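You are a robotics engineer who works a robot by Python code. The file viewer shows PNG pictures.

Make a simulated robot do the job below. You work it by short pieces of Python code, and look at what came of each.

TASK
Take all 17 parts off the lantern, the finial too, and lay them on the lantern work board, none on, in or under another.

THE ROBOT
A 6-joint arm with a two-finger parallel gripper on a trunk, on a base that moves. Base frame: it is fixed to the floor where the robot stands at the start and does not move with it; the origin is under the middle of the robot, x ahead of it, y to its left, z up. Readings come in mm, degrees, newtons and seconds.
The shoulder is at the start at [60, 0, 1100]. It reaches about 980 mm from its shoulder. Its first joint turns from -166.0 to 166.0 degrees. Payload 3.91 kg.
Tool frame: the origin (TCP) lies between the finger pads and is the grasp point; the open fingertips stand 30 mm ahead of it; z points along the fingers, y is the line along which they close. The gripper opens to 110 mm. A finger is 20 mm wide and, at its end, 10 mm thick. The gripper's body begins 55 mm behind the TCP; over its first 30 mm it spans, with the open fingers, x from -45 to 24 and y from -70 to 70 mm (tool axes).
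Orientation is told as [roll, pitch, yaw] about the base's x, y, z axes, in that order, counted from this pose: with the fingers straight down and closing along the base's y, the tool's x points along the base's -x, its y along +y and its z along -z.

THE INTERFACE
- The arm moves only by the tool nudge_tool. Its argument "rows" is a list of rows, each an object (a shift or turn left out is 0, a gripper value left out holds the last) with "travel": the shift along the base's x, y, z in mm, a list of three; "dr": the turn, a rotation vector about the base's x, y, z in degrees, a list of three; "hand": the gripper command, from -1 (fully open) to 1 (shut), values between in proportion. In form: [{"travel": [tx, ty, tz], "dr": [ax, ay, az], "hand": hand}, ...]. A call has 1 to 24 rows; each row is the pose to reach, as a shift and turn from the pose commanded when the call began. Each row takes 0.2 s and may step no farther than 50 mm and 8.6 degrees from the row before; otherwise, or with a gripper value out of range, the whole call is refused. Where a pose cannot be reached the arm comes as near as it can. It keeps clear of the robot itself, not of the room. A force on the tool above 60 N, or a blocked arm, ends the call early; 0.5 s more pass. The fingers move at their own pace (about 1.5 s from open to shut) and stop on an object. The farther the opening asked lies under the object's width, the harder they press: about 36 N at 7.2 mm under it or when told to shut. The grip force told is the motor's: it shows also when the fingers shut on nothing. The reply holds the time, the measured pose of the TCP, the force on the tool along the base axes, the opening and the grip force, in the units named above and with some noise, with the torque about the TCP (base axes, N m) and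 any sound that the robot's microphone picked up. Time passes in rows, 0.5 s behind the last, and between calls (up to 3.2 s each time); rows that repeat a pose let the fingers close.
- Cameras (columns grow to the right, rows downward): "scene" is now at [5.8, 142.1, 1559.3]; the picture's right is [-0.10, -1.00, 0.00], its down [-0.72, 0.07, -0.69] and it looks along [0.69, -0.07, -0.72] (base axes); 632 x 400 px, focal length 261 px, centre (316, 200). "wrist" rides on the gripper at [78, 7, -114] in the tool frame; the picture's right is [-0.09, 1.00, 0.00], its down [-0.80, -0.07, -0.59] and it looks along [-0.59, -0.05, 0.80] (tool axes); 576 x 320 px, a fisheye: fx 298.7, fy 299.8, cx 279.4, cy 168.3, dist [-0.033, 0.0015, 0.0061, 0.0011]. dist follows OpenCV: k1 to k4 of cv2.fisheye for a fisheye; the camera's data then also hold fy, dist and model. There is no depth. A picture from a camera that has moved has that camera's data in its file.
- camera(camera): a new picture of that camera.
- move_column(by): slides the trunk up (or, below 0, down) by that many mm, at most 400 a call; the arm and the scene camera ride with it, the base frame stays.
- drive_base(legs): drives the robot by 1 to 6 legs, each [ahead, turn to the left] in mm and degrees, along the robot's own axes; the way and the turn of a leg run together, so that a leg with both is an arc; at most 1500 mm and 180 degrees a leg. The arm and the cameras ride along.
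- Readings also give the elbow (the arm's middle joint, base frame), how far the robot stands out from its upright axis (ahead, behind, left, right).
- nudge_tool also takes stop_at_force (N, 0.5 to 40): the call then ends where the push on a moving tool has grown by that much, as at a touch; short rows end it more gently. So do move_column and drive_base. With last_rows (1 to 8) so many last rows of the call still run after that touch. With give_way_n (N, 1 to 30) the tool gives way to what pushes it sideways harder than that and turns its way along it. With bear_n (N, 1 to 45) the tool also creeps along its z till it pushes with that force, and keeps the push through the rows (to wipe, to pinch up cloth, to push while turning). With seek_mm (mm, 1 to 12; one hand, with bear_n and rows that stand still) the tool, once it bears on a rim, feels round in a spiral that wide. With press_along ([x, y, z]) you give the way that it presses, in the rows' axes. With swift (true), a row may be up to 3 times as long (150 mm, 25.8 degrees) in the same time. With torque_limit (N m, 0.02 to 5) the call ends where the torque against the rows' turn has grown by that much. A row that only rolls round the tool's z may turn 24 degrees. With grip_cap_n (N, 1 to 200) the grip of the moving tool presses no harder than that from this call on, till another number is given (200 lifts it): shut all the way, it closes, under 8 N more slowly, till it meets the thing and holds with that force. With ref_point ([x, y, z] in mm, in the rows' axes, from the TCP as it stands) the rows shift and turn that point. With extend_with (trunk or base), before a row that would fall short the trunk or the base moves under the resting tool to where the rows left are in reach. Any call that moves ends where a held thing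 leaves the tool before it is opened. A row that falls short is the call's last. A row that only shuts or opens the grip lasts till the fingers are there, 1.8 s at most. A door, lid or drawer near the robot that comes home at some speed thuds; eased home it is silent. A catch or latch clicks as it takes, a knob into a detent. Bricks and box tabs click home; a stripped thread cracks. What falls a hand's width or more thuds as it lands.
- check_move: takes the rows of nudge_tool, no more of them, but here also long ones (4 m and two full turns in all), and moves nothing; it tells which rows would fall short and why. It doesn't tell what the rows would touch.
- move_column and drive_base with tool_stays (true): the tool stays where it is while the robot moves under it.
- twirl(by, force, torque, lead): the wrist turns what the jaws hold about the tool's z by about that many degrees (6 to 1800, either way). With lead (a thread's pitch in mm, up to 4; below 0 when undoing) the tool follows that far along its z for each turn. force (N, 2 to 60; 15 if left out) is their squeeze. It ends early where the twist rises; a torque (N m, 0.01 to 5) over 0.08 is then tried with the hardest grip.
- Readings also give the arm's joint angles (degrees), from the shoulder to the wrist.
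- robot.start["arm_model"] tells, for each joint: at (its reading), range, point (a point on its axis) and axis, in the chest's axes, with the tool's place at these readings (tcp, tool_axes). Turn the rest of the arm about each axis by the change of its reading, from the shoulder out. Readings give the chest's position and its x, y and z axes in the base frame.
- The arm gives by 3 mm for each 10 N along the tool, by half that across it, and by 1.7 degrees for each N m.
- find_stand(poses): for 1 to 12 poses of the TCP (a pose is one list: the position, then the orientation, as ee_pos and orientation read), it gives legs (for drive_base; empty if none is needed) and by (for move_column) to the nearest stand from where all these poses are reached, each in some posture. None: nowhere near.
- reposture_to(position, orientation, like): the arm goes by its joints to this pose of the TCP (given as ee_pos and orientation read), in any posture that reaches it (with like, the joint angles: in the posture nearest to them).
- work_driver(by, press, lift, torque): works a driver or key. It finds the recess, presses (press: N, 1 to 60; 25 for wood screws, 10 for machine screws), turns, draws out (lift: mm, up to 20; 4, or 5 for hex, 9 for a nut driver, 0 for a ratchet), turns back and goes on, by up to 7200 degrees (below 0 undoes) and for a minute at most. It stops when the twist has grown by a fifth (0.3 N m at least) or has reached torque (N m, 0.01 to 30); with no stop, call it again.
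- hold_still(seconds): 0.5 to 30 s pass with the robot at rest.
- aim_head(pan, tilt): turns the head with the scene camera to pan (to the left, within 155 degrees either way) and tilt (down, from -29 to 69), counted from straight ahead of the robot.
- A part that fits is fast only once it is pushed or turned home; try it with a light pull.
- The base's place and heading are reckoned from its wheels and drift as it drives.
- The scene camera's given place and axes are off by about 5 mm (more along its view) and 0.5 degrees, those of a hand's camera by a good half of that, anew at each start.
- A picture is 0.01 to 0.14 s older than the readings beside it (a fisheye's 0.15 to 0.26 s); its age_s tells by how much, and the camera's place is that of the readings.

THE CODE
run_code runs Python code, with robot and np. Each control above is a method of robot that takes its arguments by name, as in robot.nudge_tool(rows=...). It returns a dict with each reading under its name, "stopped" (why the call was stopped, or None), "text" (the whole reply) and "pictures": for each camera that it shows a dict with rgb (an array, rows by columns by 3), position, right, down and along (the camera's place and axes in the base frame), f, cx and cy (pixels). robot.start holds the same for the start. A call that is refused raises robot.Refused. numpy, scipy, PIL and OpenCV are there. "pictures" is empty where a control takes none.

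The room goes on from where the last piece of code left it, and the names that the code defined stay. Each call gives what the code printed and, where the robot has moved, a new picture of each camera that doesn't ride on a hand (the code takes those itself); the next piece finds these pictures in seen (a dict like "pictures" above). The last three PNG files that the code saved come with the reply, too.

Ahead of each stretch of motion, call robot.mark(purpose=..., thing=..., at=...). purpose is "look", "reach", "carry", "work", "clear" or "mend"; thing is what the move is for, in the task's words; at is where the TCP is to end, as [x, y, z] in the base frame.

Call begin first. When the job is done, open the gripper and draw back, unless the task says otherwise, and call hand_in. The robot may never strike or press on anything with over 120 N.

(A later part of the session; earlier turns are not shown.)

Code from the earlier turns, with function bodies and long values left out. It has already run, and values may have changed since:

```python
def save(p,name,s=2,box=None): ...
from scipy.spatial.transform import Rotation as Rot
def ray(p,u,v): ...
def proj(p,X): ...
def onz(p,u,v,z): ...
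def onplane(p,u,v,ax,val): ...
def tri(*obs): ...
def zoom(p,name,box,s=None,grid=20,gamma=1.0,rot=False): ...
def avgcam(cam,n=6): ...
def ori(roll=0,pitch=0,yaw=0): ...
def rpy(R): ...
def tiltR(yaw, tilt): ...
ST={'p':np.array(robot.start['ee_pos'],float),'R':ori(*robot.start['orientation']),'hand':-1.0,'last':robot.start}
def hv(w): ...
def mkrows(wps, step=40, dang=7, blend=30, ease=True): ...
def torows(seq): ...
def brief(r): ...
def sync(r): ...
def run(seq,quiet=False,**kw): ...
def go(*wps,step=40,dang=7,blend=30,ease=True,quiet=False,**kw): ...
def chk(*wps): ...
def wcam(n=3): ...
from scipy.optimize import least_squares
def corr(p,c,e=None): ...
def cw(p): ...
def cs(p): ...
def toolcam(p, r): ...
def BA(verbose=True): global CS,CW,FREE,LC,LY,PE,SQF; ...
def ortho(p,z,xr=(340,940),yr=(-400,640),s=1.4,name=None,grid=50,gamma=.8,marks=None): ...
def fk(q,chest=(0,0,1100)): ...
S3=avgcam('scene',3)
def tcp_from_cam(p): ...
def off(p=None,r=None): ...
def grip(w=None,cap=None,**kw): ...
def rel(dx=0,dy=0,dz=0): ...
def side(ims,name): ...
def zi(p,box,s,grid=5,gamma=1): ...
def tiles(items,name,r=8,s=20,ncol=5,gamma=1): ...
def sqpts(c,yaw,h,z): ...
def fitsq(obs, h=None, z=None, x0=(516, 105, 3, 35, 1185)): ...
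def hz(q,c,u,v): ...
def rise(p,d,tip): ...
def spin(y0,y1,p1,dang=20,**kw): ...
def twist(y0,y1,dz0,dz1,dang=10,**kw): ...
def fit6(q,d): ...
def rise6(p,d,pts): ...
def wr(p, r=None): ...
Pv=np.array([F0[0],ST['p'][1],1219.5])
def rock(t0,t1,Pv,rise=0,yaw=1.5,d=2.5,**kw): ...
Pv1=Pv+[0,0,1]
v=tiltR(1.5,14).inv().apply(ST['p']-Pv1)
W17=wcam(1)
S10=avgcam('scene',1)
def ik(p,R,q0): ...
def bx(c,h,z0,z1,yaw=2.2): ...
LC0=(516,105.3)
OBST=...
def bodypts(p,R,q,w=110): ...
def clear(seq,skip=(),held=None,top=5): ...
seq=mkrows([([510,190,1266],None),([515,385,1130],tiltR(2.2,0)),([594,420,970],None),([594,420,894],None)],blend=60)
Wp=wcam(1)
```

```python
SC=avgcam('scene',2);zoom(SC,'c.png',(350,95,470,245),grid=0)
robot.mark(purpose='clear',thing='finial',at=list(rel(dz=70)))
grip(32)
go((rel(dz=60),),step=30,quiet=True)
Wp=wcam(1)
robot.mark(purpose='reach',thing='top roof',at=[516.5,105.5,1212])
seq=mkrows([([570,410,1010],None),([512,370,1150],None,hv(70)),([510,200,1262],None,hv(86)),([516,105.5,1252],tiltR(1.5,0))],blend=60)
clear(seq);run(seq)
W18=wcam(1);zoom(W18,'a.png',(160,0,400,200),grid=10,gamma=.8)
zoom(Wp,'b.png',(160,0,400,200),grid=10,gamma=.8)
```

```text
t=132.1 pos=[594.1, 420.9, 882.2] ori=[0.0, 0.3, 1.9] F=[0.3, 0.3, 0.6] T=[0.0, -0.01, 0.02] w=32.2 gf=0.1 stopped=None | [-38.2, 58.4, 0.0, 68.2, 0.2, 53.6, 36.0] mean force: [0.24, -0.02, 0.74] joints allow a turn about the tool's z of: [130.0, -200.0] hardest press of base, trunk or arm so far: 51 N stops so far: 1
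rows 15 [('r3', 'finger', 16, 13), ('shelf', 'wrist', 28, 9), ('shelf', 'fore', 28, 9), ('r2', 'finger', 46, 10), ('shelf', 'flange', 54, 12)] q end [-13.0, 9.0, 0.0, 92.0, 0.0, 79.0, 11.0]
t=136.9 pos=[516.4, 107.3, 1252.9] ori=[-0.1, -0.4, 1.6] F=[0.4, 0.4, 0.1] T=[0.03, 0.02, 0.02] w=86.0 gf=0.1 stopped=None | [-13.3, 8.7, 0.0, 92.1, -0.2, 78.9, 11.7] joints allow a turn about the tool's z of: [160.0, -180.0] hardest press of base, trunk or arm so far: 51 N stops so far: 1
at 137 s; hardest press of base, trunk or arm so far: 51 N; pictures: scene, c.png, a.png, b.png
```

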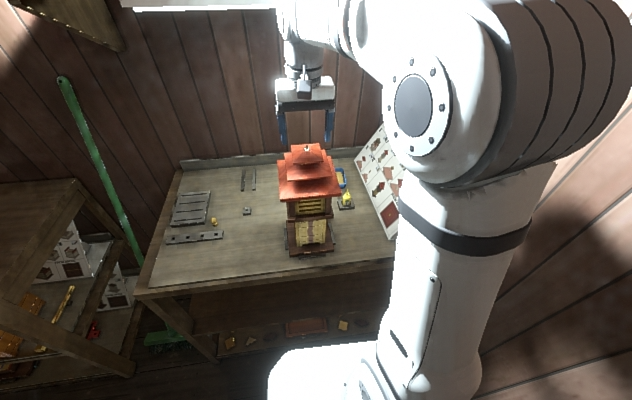

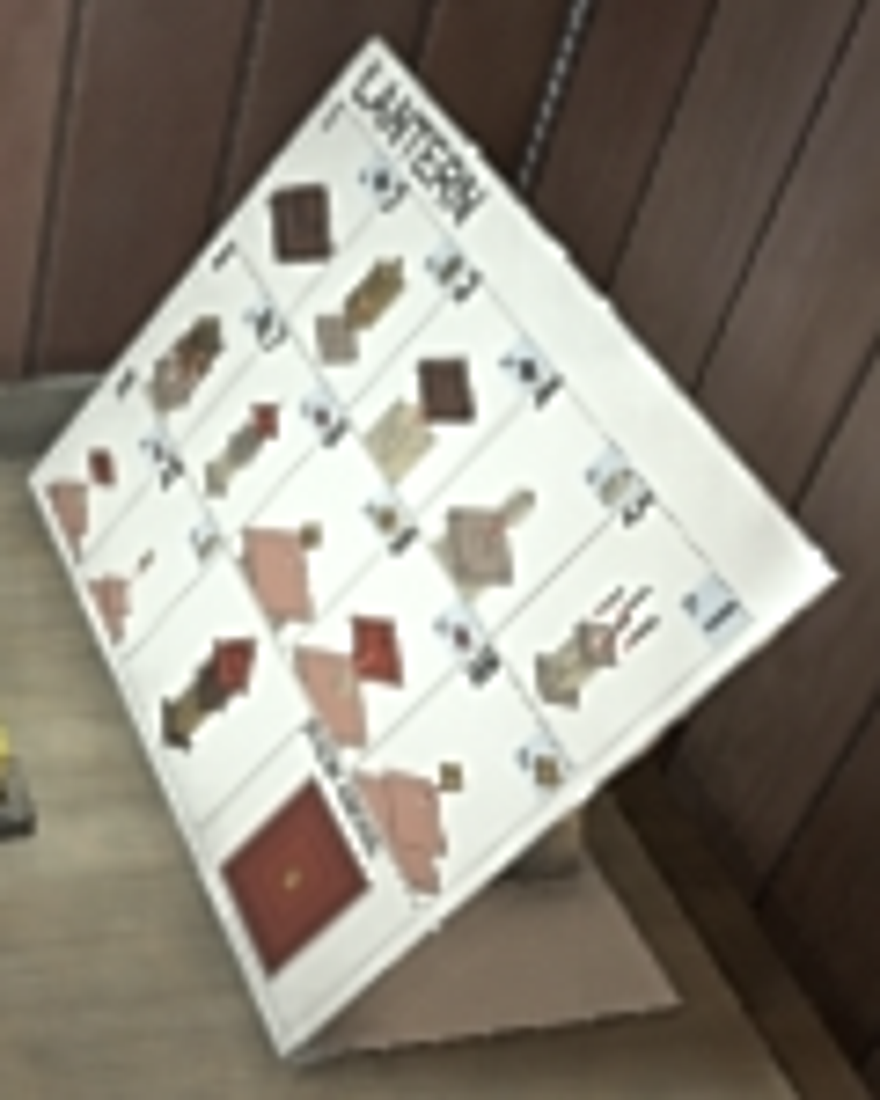

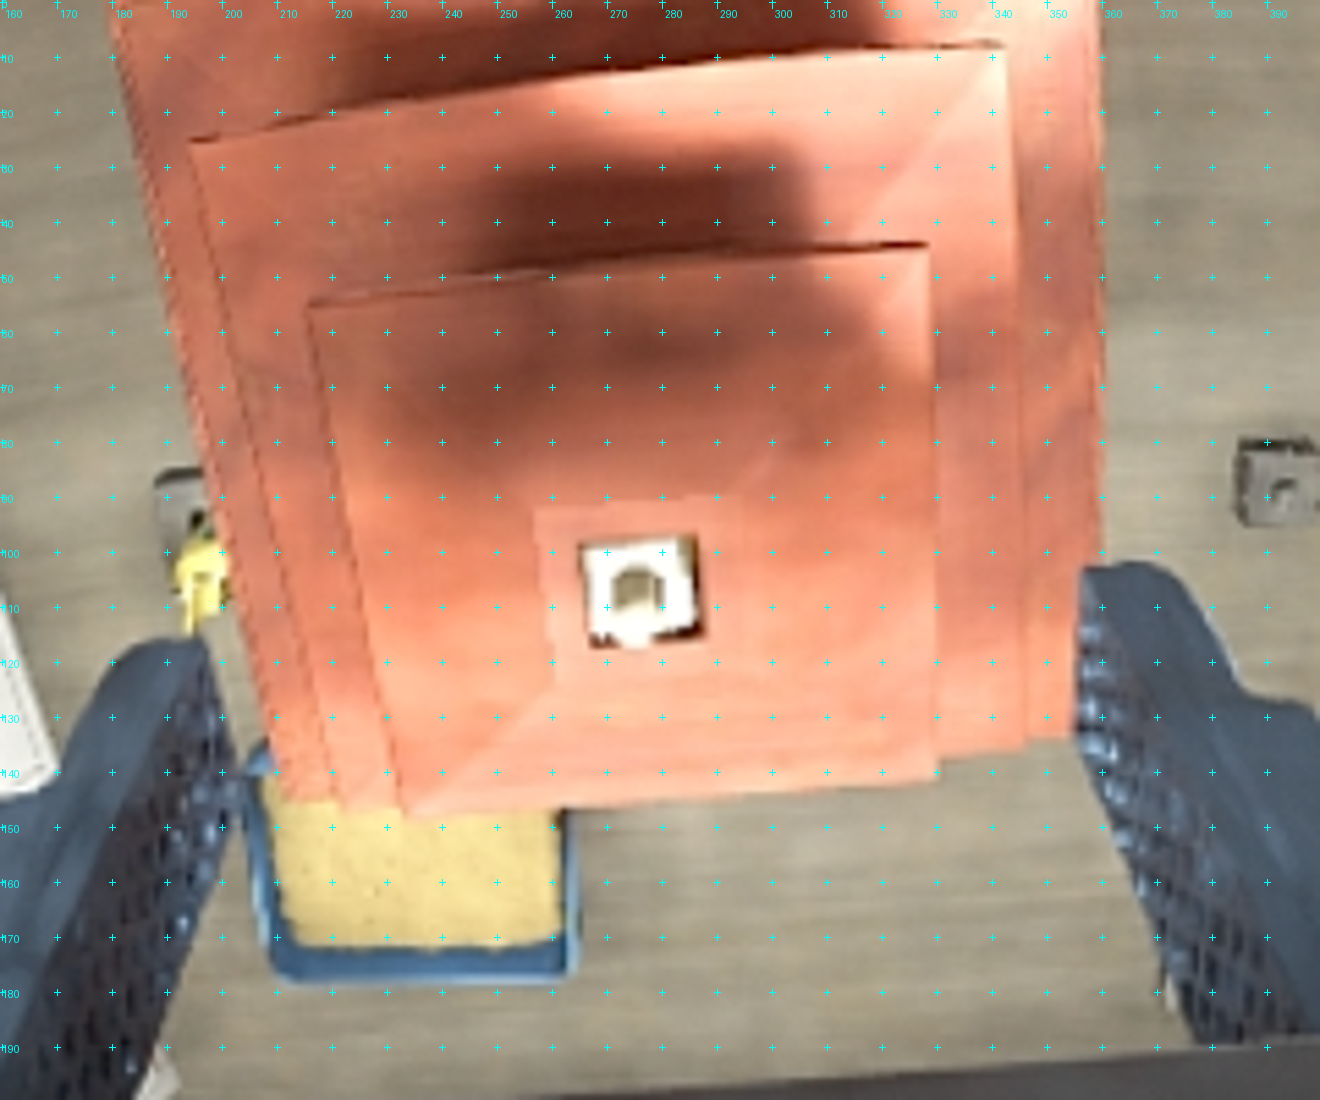

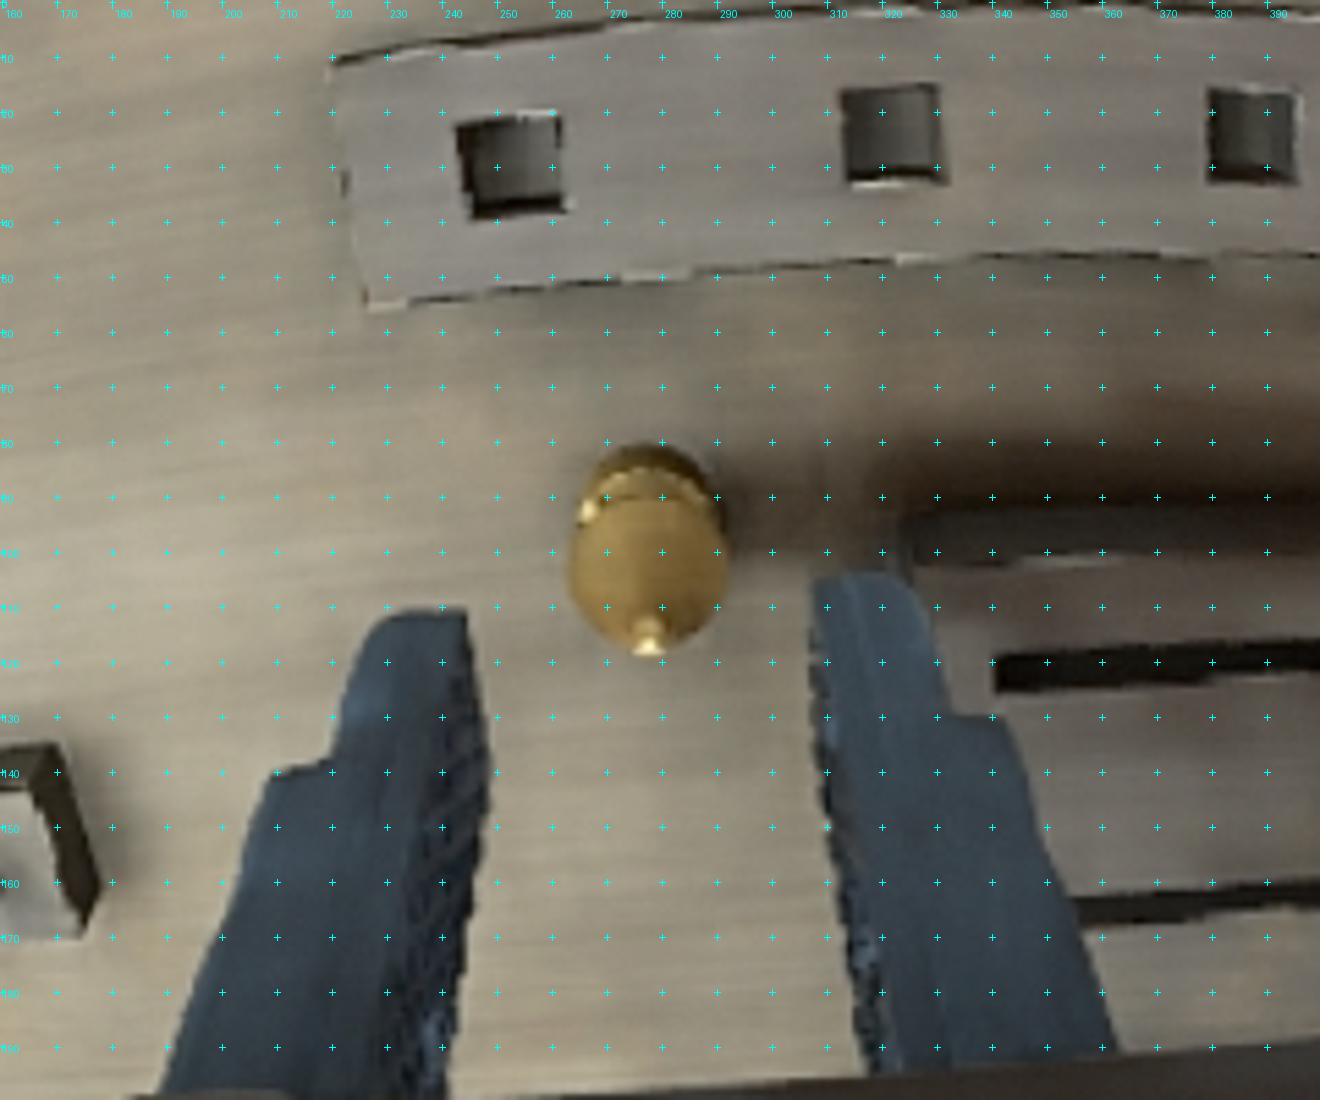

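```python
q=wr(W18)
x,e=fitsq([(q,{'FL':(328.3,44.8),'FR':(215.8,55.8),'BL':(330,141),'BR':(233,148.5)})],h=34.9);print(x,e,off(W18))
x2,e=fitsq([(q,{'FL':(342.3,8.2),'FR':(194.2,25.7),'BL':(346,135.7),'BR':(221.5,147)})],h=53,x0=(516,105,3,53,1150));print(x2,e)
print(hz(q,x,275.8,106.8))
def corr_to(p):
    # target in reading coordinates -> commanded coordinates
    return np.array(p,float)+(ST['p']-np.array(ST['last']['ee_pos']))*.5
T=corr_to([x[0],x[1],x[4]+26]);print(T)
go((T,tiltR(x[2],0),hv(79)),step=25)
W19=wcam(1)
grip(cap=16)
W20=wcam(1)
side([zi(W19,(170,30,390,200),3.8,10,.8),zi(W20,(170,30,390,200),3.8,10,.8)],'a.png')
```

```text
[ 517.97  106.51    1.65   34.9  1187.04] 0.42 [1.3 0.  2.8]
[ 517.57  105.5     2.78   53.   1153.91] 0.41
1197.838426509727
[ 517.77  105.61 1212.59]
t=138.0 pos=[517.6, 106.3, 1212.9] ori=[-0.2, -0.3, 1.6] F=[0.1, -0.1, -0.1] T=[-0.02, 0.01, 0.0] w=79.1 gf=0.0 stopped=None | [-13.2, 9.6, 0.0, 97.1, -0.2, 73.1, 11.6] joints allow a turn about the tool's z of: [160.0, -180.0] hardest press of base, trunk or arm so far: 51 N stops so far: 1
t=139.1 pos=[517.1, 106.5, 1213.4] ori=[-0.2, -0.2, 1.9] F=[-0.9, 0.4, 0.4] T=[-0.03, 0.0, 0.03] w=69.1 gf=13.7 stopped=None | [-13.2, 9.6, 0.0, 97.1, -0.2, 73.2, 11.3] mean force: [-0.28, 0.01, 0.06] joints allow a turn about the tool's z of: [160.0, -180.0] hardest press of base, trunk or arm so far: 51 N stops so far: 1
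at 139 s; hardest press of base, trunk or arm so far: 51 N; pictures: scene, a.png
```

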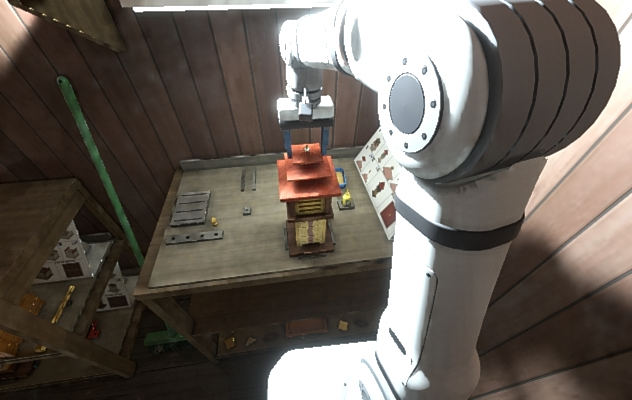

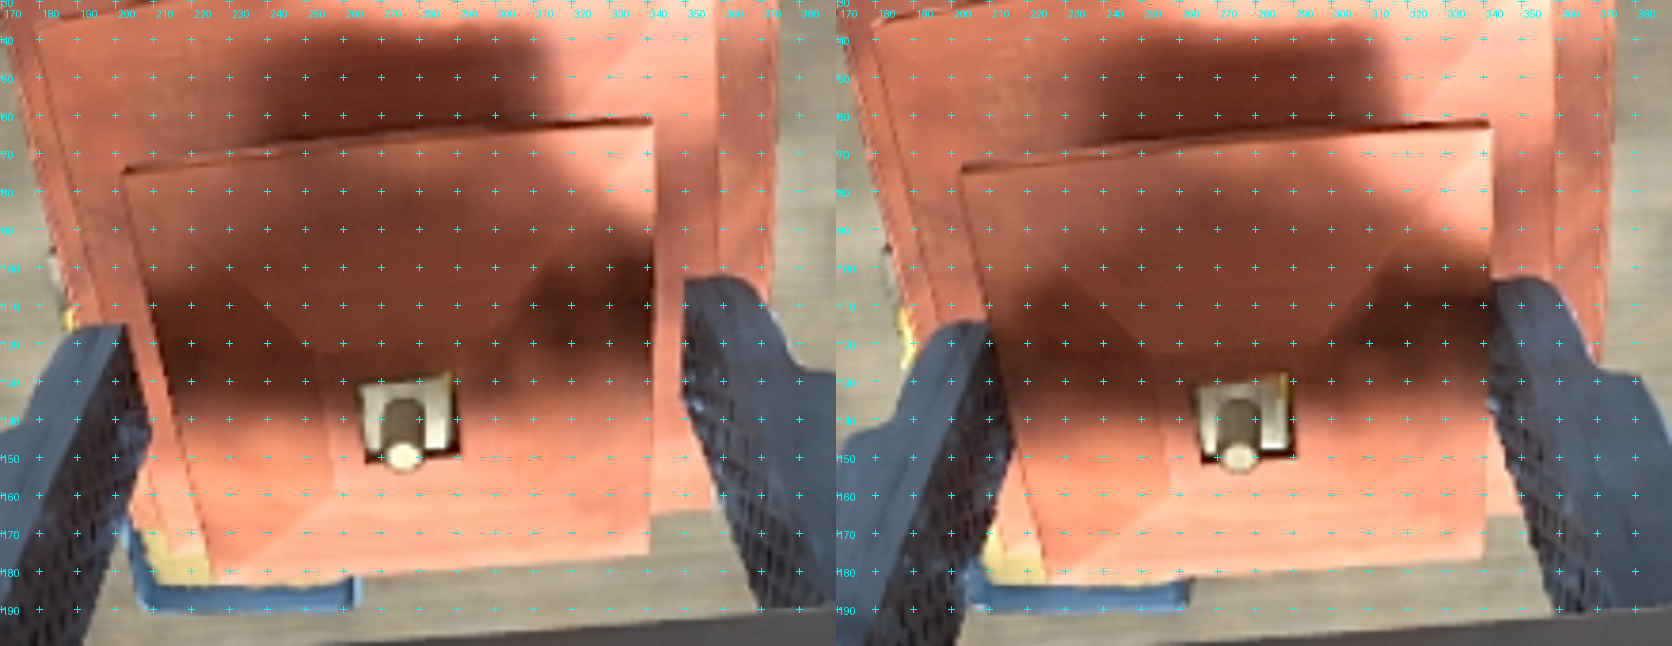

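```python
robot.mark(purpose='carry',thing='top roof',at=[655,398,882])
r=go((rel(dz=26),),step=6,ease=False,stop_at_force=3)
if not r['stopped']:
    go((rel(dz=14),),([510,190,1262],),blend=10,step=35)
W21=wcam(1);zoom(W21,'a.png',(60,0,400,200),grid=10,gamma=.8)
S11=avgcam('scene',1);zoom(S11,'b.png',(240,90,360,220),grid=10,gamma=.8)
```

```text
t=140.6 pos=[517.2, 106.8, 1240.6] ori=[-0.2, -0.2, 1.9] F=[0.5, 0.1, -0.5] T=[-0.03, -0.04, 0.01] w=69.1 gf=13.7 stopped=None | [-13.1, 9.0, 0.0, 93.7, -0.2, 77.1, 11.2] joints allow a turn about the tool's z of: [160.0, -180.0] hardest press of base, trunk or arm so far: 51 N stops so far: 1
t=142.1 pos=[508.9, 190.4, 1262.1] ori=[-0.2, -0.2, 1.9] F=[0.0, 0.1, -0.3] T=[0.01, -0.01, 0.0] w=69.1 gf=13.8 stopped=None | [-23.1, 11.3, 0.0, 87.1, -0.3, 81.5, 21.2] joints allow a turn about the tool's z of: [150.0, -190.0] hardest press of base, trunk or arm so far: 51 N stops so far: 1
at 142 s; hardest press of base, trunk or arm so far: 51 N; pictures: scene, a.png, b.png
```

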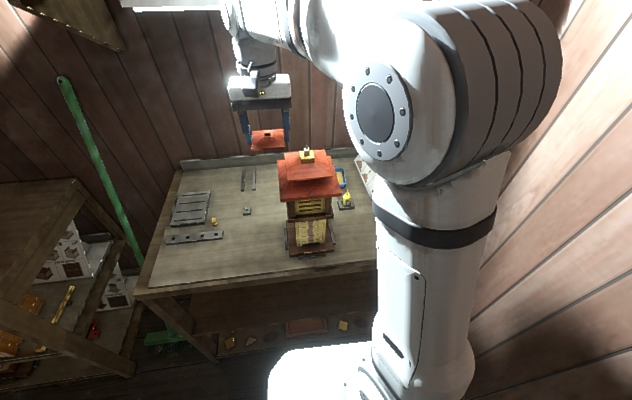

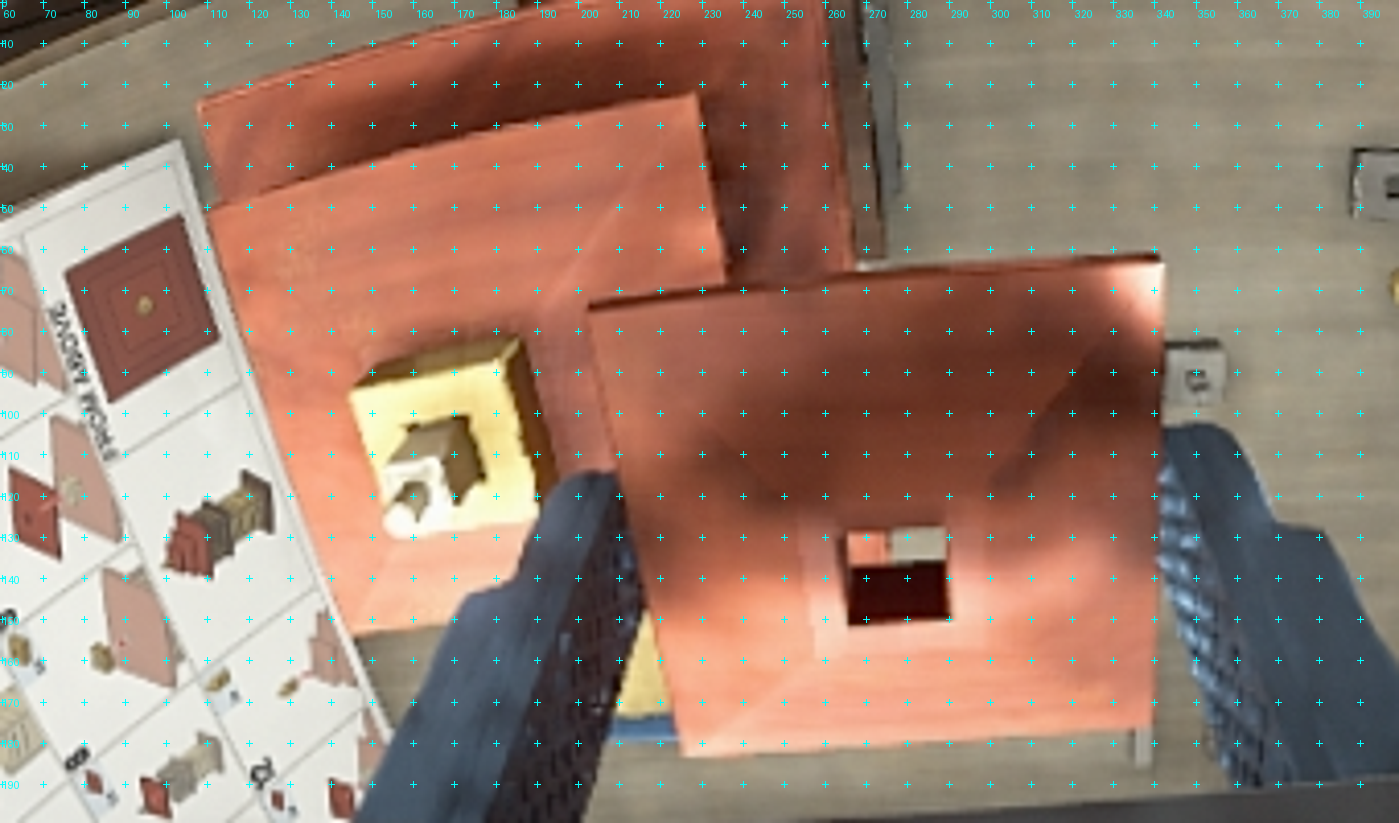

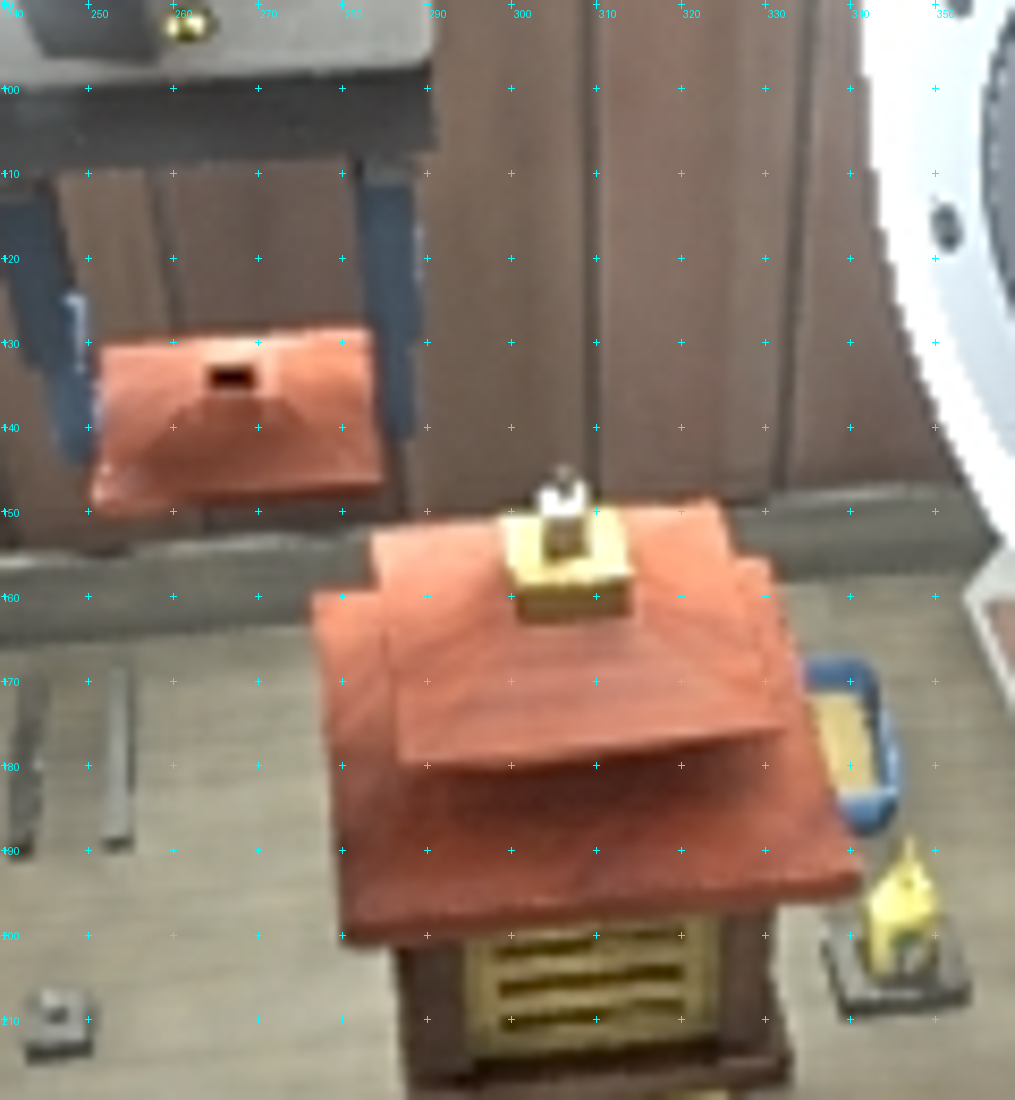

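```python
OBST.pop('r3');OBST['rod']=bx(LC0,6,1130,1205);OBST['sp2']=bx(LC0,17,1165,1183);OBST['finial']=bx((600,421),10,850,892)
def sqheld(h,z): return [(a*h,b*h,z) for a in(-1,0,1) for b in(-1,0,1)]
def setdown(dz=-18,f=2.5,step=3):
    r=go((rel(dz=dz),),step=step,ease=False,stop_at_force=f)
    return r
seq=mkrows([([515,365,1135],tiltR(2.2,0)),([670,392,985],None),([670,392,893],None)],blend=60)
clear(seq,held=sqheld(35,31));run(seq)
r=setdown()
Wp=wcam(1);zoom(Wp,'a.png',(120,0,440,200),grid=10,gamma=.8)
```

```text
rows 15 [('bench', 'finger', 11, 14), ('bench', 'held', 12, 14), ('finial', 'held', 24, 13), ('peg1', 'held', 24, 14), ('rack', 'held', 27, 14)] q end [-33.0, 65.0, 0.0, 52.0, 0.0, 63.0, 30.0]
t=145.5 pos=[669.5, 391.7, 892.3] ori=[0.0, 0.0, 2.5] F=[-0.4, -0.9, -0.8] T=[-0.01, 0.0, 0.01] w=69.1 gf=14.1 stopped=None | [-32.7, 64.9, 0.0, 52.7, 0.0, 62.3, 30.2] joints allow a turn about the tool's z of: [140.0, -200.0] hardest press of base, trunk or arm so far: 51 N stops so far: 1
t=147.2 pos=[670.2, 391.2, 881.7] ori=[0.0, 0.0, 2.5] F=[-0.1, 1.2, 1.8] T=[-0.01, 0.04, -0.02] w=69.1 gf=14.1 stopped=stopped in row 6: the force on the tool changed by as much as was asked; the commanded pose now lies on the row's line, as far along as the tool got | [-32.7, 65.9, 0.0, 52.4, -0.1, 61.6, 30.2] joints allow a turn about the tool's z of: [140.0, -200.0] hardest press of base, trunk or arm so far: 51 N stops so far: 1 stopped in row 6: the force on the tool changed by as much as was asked; the commanded pose now lies on the row's line, as far along as the tool got
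at 147 s; hardest press of base, trunk or arm so far: 51 N; pictures: scene, a.png
```

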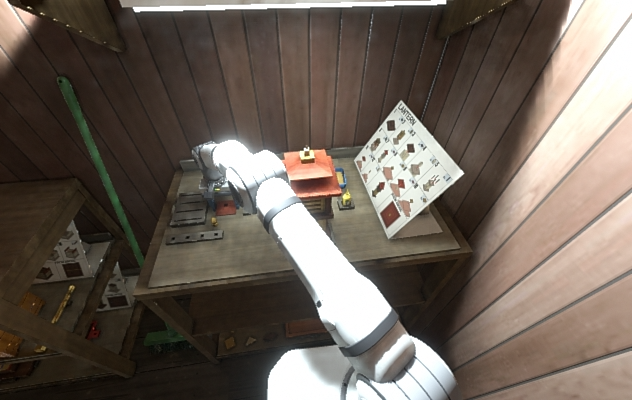

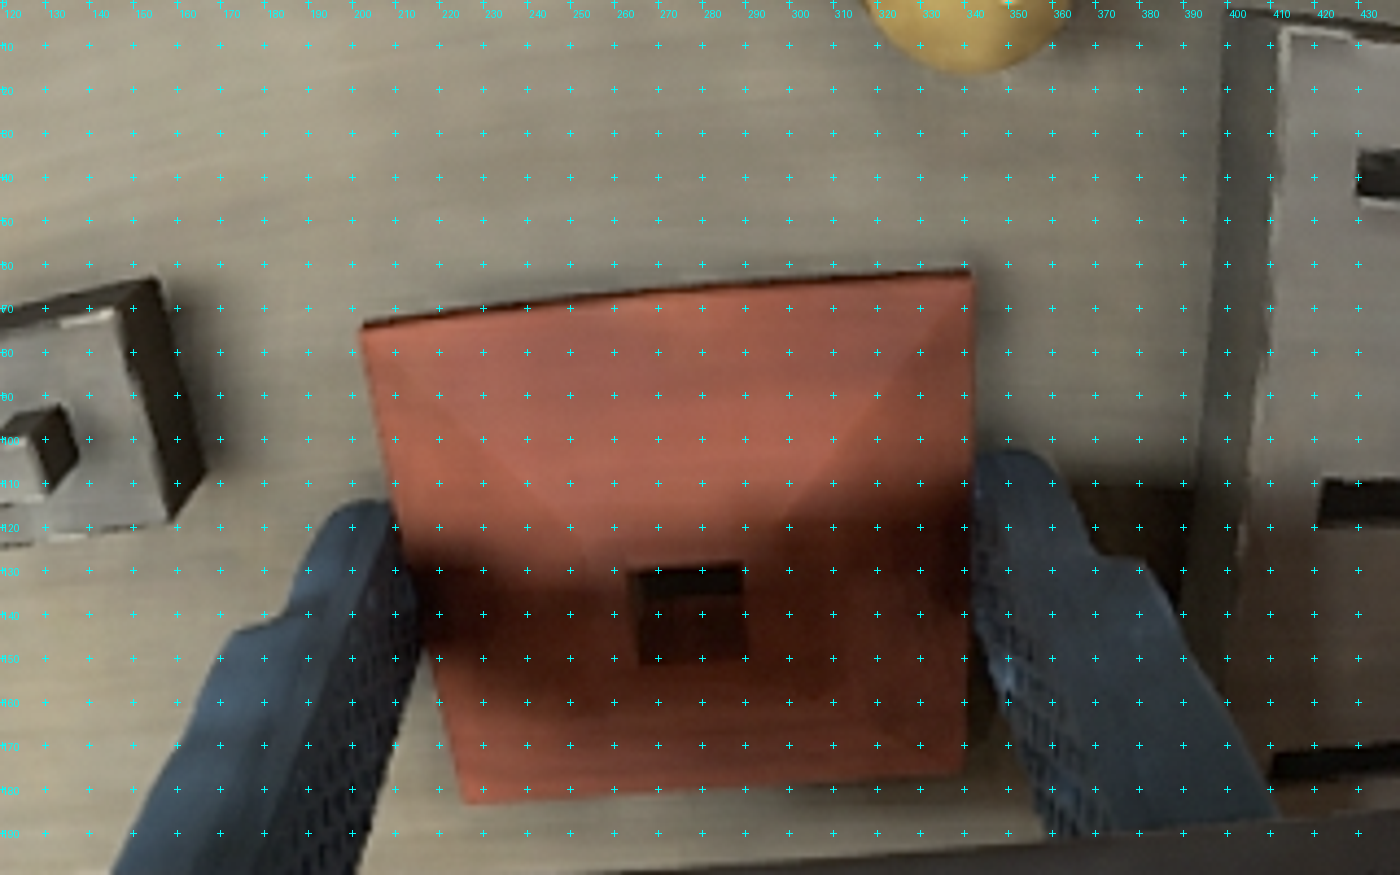

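```python
print(fitsq([(cw(W21),{'FR':(144.5,96),'FL':(181.5,87.5),'BL':(190.5,125.5)}),(cs(S11),{'FL':(300.5,158.7),'FR':(314.3,157.6),'BL':(299,150.3),'BR':(312.7,149.3)})],x0=(516,105,2,16,1182)))
print(hz(cs(S11),(516-16,105),307,162.7))
OBST['roof3']=bx((670,391),35,850,864)
robot.mark(purpose='clear',thing='top roof',at=list(rel(dz=70)))
grip(79)
robot.mark(purpose='reach',thing='upper spacer',at=[517,105.5,1202])
seq=mkrows([(rel(dz=75),),([512,355,1145],None,hv(60)),([510,190,1252],None,hv(48)),([517,105.5,1248],tiltR(2,0))],blend=45)
clear(seq);run(seq)
W22=wcam(1);zoom(W22,'a.png',(160,0,400,200),grid=10,gamma=.8)
```

```text
(array([ 516.46,  105.2 ,    3.07,   15.72, 1179.91]), np.float64(0.75))
1166.9131037482543
t=147.8 pos=[669.6, 390.9, 882.7] ori=[0.0, 0.0, 2.5] F=[-0.6, 0.3, 0.7] T=[-0.05, 0.02, -0.03] w=79.2 gf=0.0 stopped=None | [-32.7, 65.7, 0.0, 52.6, -0.1, 61.5, 30.3] mean force: [0.22, -0.17, 1.12] joints allow a turn about the tool's z of: [140.0, -200.0] hardest press of base, trunk or arm so far: 51 N stops so far: 1
rows 17 [('roof3', 'finger', 8, 0), ('peg1', 'finger', 9, 0), ('rod', 'finger', 13, 15), ('rack', 'finger', 15, 0), ('bench', 'finger', 21, 0)] q end [-13.0, 9.0, 0.0, 93.0, 0.0, 79.0, 11.0]
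t=151.9 pos=[515.8, 107.4, 1248.0] ori=[0.1, -0.1, 2.1] F=[-0.4, 0.0, 0.2] T=[-0.01, 0.02, -0.03] w=47.7 gf=0.0 stopped=None | [-13.1, 8.7, 0.0, 92.7, 0.1, 78.5, 11.1] joints allow a turn about the tool's z of: [160.0, -180.0] hardest press of base, trunk or arm so far: 51 N stops so far: 1
at 152 s; hardest press of base, trunk or arm so far: 51 N; pictures: scene, a.png
```

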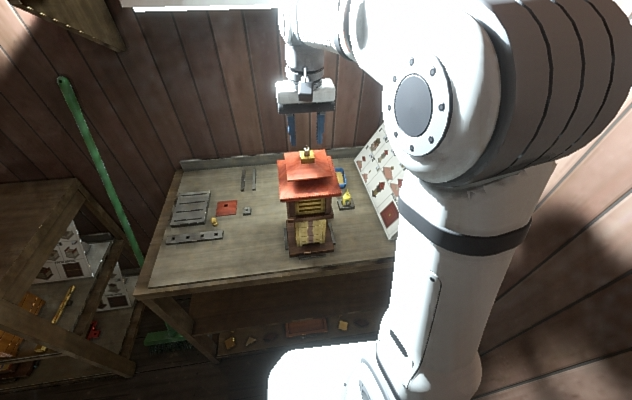

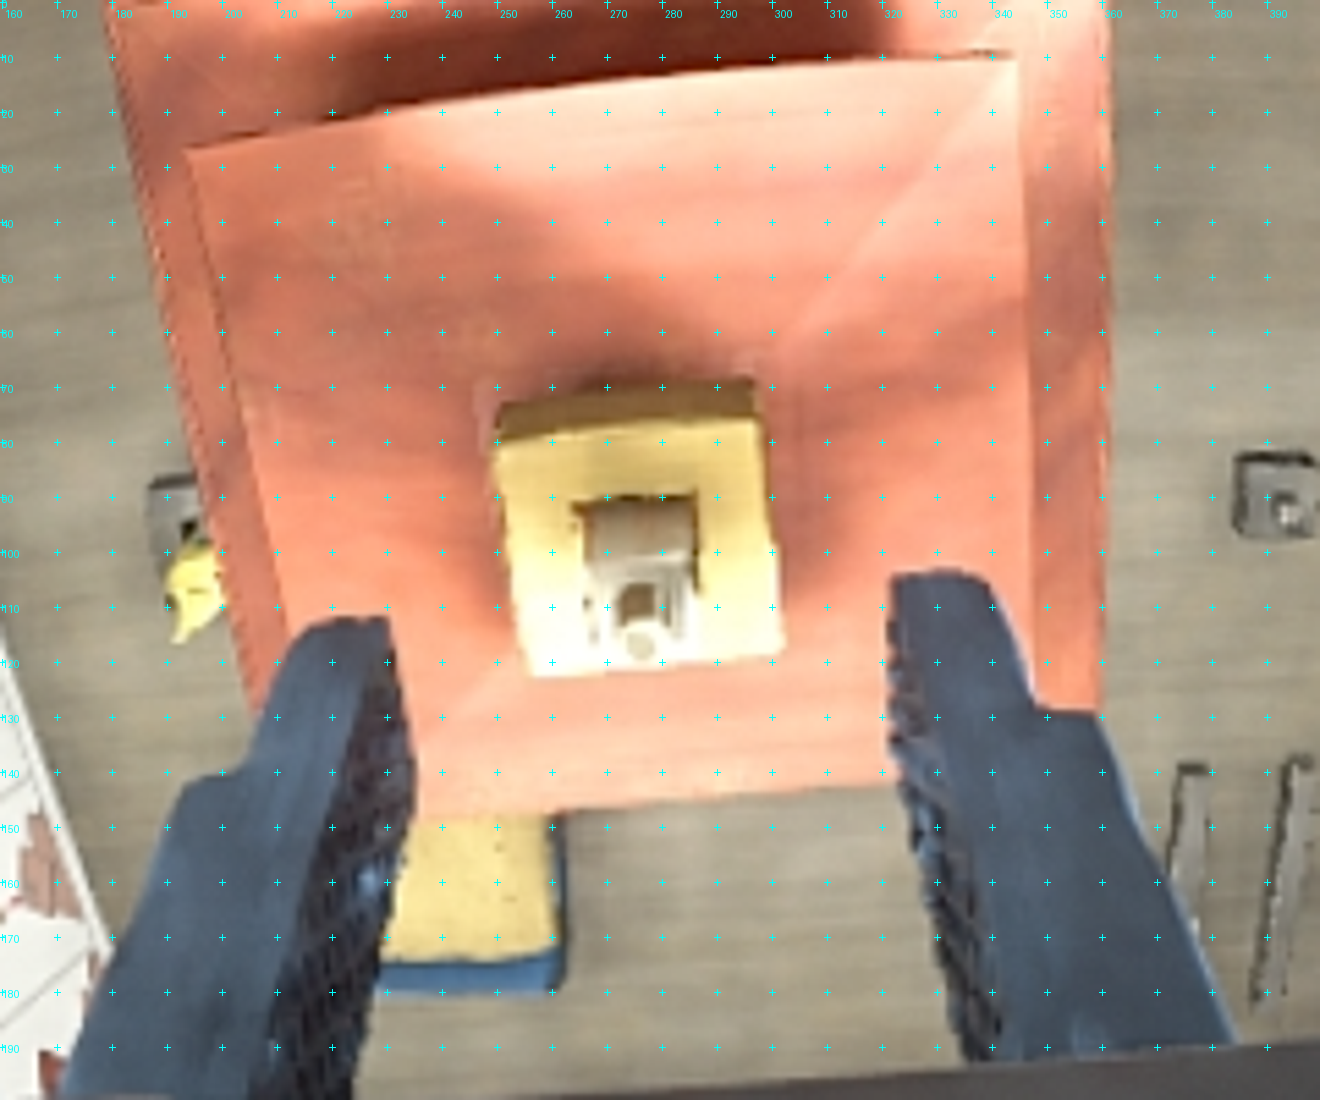

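```python
q=wr(W22)
x,e=fitsq([(q,{'FR':(249.2,80.8),'FL':(297.7,75.3),'BL':(302,118),'BR':(256,123)})],z=1181.5,x0=(516,105,2,16,1182));print(x,e,off(W22))
x2,e=fitsq([(q,{'FL':(344.7,10),'FR':(193.7,27)})],h=53,x0=(516,105,3,53,1150));print(x2,e)
T=corr_to([x[0],x[1],1204]);print(T)
go((T,tiltR(x[2],0),hv(42)),step=25)
r=grip(cap=14)
assert 28<r['grip_width']<35
robot.mark(purpose='carry',thing='upper spacer',at=[722,326,884])
r=go((rel(dz=36),),step=6,ease=False,stop_at_force=3)
assert not r['stopped']
OBST.pop('sp2')
seq=mkrows([(rel(dz=14),),([510,185,1258],),([515,335,1150],tiltR(2.2,0)),([722,326,1000],None),([722,326,896],None)],blend=50)
clear(seq,held=sqheld(16,36))
W23=wcam(1);zoom(W23,'a.png',(160,0,400,200),grid=10,gamma=.8)
```

```text
[ 517.21  106.53    3.56   15.59 1181.5 ] 0.39 [1.7 1.  1.1]
[ 517.17  106.48    3.     53.   1153.4 ] 0.0
[ 517.81  105.58 1204.  ]
t=153.0 pos=[516.5, 106.4, 1204.1] ori=[0.0, 0.0, 3.5] F=[0.0, -0.3, -0.2] T=[0.0, 0.0, 0.02] w=41.7 gf=0.0 stopped=None | [-13.2, 9.8, 0.0, 98.2, 0.0, 71.9, 9.6] joints allow a turn about the tool's z of: [160.0, -180.0] hardest press of base, trunk or arm so far: 51 N stops so far: 1
t=154.2 pos=[516.3, 105.9, 1204.4] ori=[0.1, 0.0, 3.5] F=[0.2, 0.5, 1.0] T=[0.01, 0.04, -0.01] w=31.6 gf=13.9 stopped=None | [-13.1, 9.8, 0.0, 98.2, 0.1, 72.0, 9.6] mean force: [0.06, -0.23, -0.05] joints allow a turn about the tool's z of: [160.0, -180.0] hardest press of base, trunk or arm so far: 51 N stops so far: 1
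t=156.2 pos=[516.9, 104.6, 1239.7] ori=[0.1, 0.0, 3.5] F=[1.0, 0.2, 1.0] T=[0.02, 0.0, -0.01] w=31.6 gf=13.1 stopped=None | [-13.0, 8.9, 0.0, 93.8, 0.1, 77.3, 9.5] joints allow a turn about the tool's z of: [160.0, -180.0] hardest press of base, trunk or arm so far: 51 N stops so far: 1
rows 18 [('r2', 'elbow', -4, 17), ('bench', 'held', 10, 17), ('r2', 'upper', 13, 17), ('rod', 'held', 13, 0), ('rails', 'held', 14, 17)] q end [-26.0, 68.0, 0.0, 46.0, 0.0, 66.0, 24.0]
at 156 s; hardest press of base, trunk or arm so far: 51 N; pictures: scene, a.png
```

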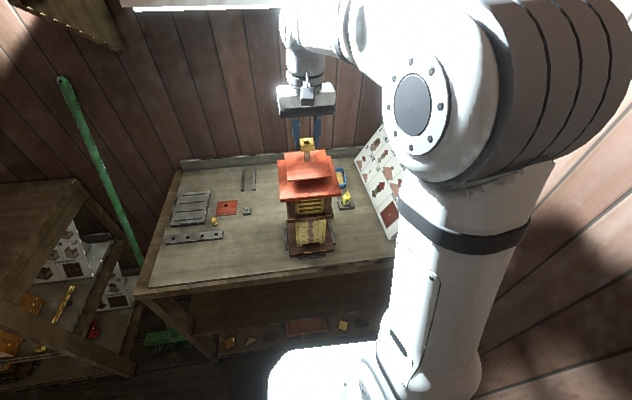

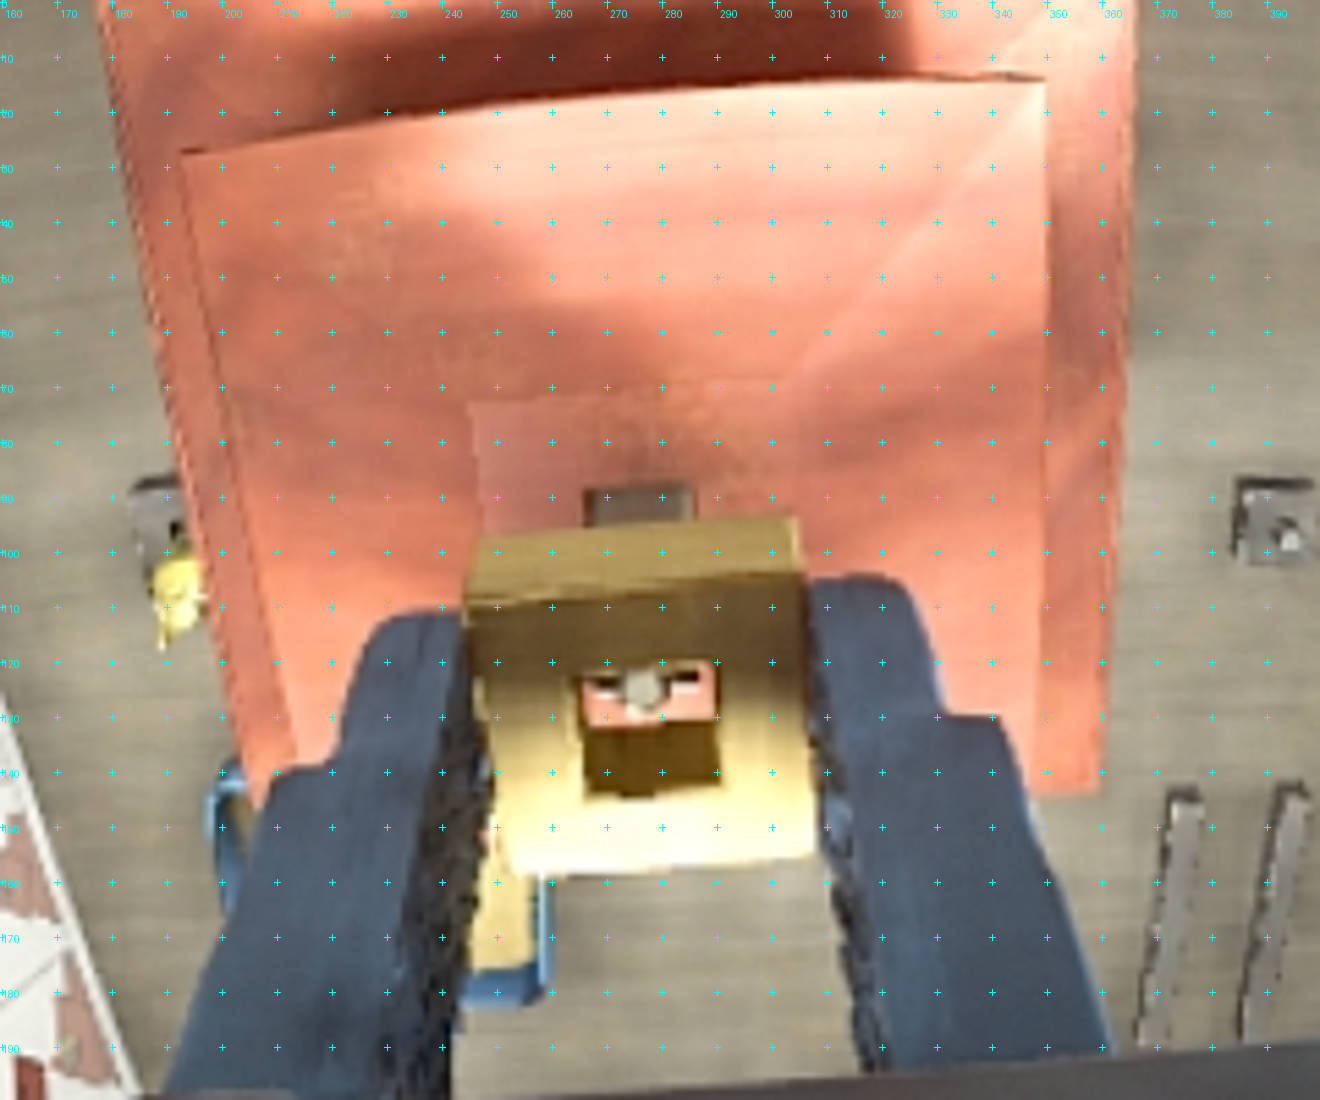

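```python
robot.mark(purpose='carry',thing='upper spacer',at=[601,382,884])
seq=mkrows([(rel(dz=12),),([510,185,1256],tiltR(20,0)),([515,345,1140],tiltR(55,0)),([601,382,980],tiltR(92,0)),([601,382,897],None)],blend=50)
clear(seq,held=sqheld(16,36));run(seq)
r=setdown()
Wp=wcam(1);zoom(Wp,'a.png',(120,0,440,200),grid=10,gamma=.8)
```

```text
rows 17 [('bench', 'held', 11, 16), ('rod', 'held', 12, 0), ('finial', 'held', 13, 15), ('bench', 'finger', 15, 16), ('rod', 'finger', 16, 0)] q end [-35.0, 55.0, 0.0, 74.0, 0.0, 52.0, -57.0]
t=160.0 pos=[600.5, 382.5, 895.8] ori=[0.1, 0.1, 91.9] F=[-0.1, 0.4, -0.2] T=[-0.01, 0.01, 0.0] w=31.6 gf=14.2 stopped=None | [-35.2, 54.8, 0.0, 73.3, 0.1, 52.1, -56.8] joints allow a turn about the tool's z of: [230.0, -110.0] hardest press of base, trunk or arm so far: 51 N stops so far: 1
t=161.5 pos=[600.4, 382.5, 886.0] ori=[0.2, 0.1, 91.9] F=[0.6, 0.0, 0.7] T=[-0.01, -0.03, -0.02] w=31.6 gf=14.5 stopped=stopped in row 5: the force on the tool changed by as much as was asked; the commanded pose now lies on the row's line, as far along as the tool got | [-35.3, 55.4, 0.0, 73.5, 0.1, 51.2, -56.7] joints allow a turn about the tool's z of: [230.0, -110.0] hardest press of base, trunk or arm so far: 51 N stops so far: 1 stopped in row 5: the force on the tool changed by as much as was asked; the commanded pose now lies on the row's line, as far along as the tool got
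at 162 s; hardest press of base, trunk or arm so far: 51 N; pictures: scene, a.png
```

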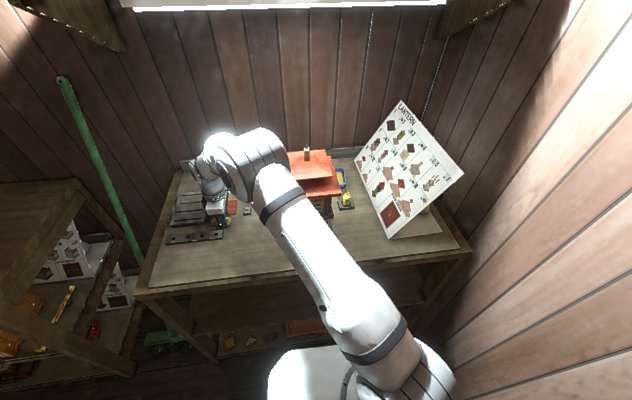

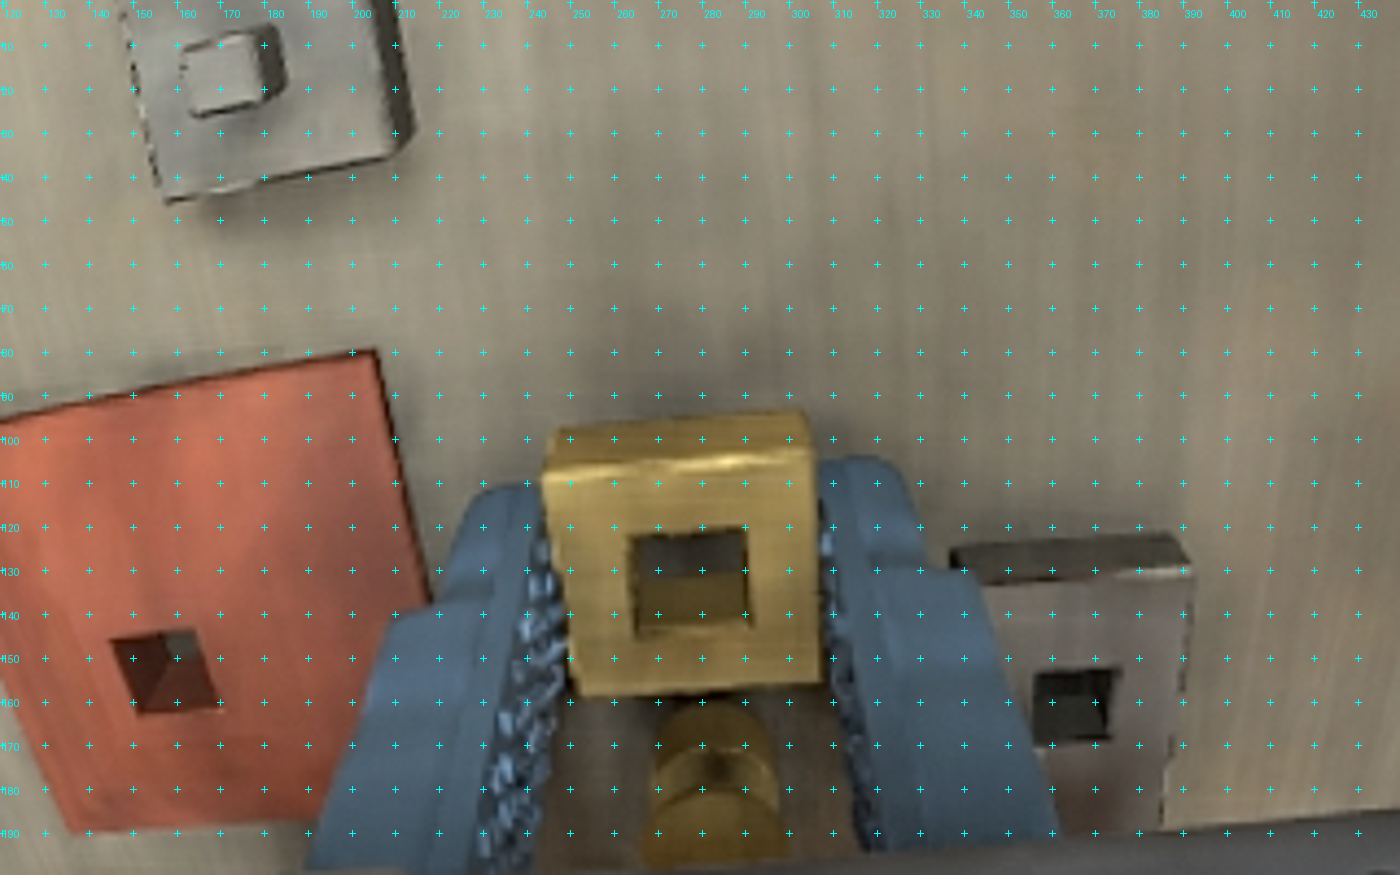

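```python
OBST['spA']=bx((601,382),16,850,864)
robot.mark(purpose='clear',thing='upper spacer',at=list(rel(dz=70)))
grip(39)
robot.mark(purpose='reach',thing='middle roof',at=[517,106,1180])
seq=mkrows([(rel(dz=70),),([512,345,1140],tiltR(55,0),hv(75)),([510,190,1256],tiltR(18,0),-1),([517,105.7,1256],tiltR(3,0)),([517,105.7,1194],None)],blend=30)
clear(seq);run(seq)
W24=wcam(1);zoom(W24,'a.png',(130,0,430,200),grid=10,gamma=.8)
```

```text
t=162.1 pos=[599.2, 383.3, 886.4] ori=[0.2, 0.1, 91.9] F=[-0.3, 0.2, 0.0] T=[-0.01, 0.01, -0.05] w=38.5 gf=0.0 stopped=None | [-35.3, 55.4, 0.0, 73.7, 0.1, 51.1, -56.6] mean force: [-0.44, 0.11, 0.48] joints allow a turn about the tool's z of: [230.0, -110.0] hardest press of base, trunk or arm so far: 51 N stops so far: 1
rows 18 [('r2', 'finger', 1, 17), ('spA', 'finger', 11, 0), ('roof3', 'finger', 12, 0), ('holder', 'finger', 14, 0), ('rod', 'finger', 19, 13)] q end [-13.0, 10.0, 0.0, 99.0, 0.0, 71.0, 10.0]
t=166.2 pos=[515.0, 105.8, 1194.0] ori=[-0.4, -0.5, 2.9] F=[-0.5, 0.2, -0.7] T=[0.01, 0.01, 0.0] w=108.6 gf=0.0 stopped=None | [-13.2, 9.8, 0.0, 99.6, -0.5, 70.4, 10.5] joints allow a turn about the tool's z of: [160.0, -180.0] hardest press of base, trunk or arm so far: 51 N stops so far: 1
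at 166 s; hardest press of base, trunk or arm so far: 51 N; pictures: scene, a.png
```

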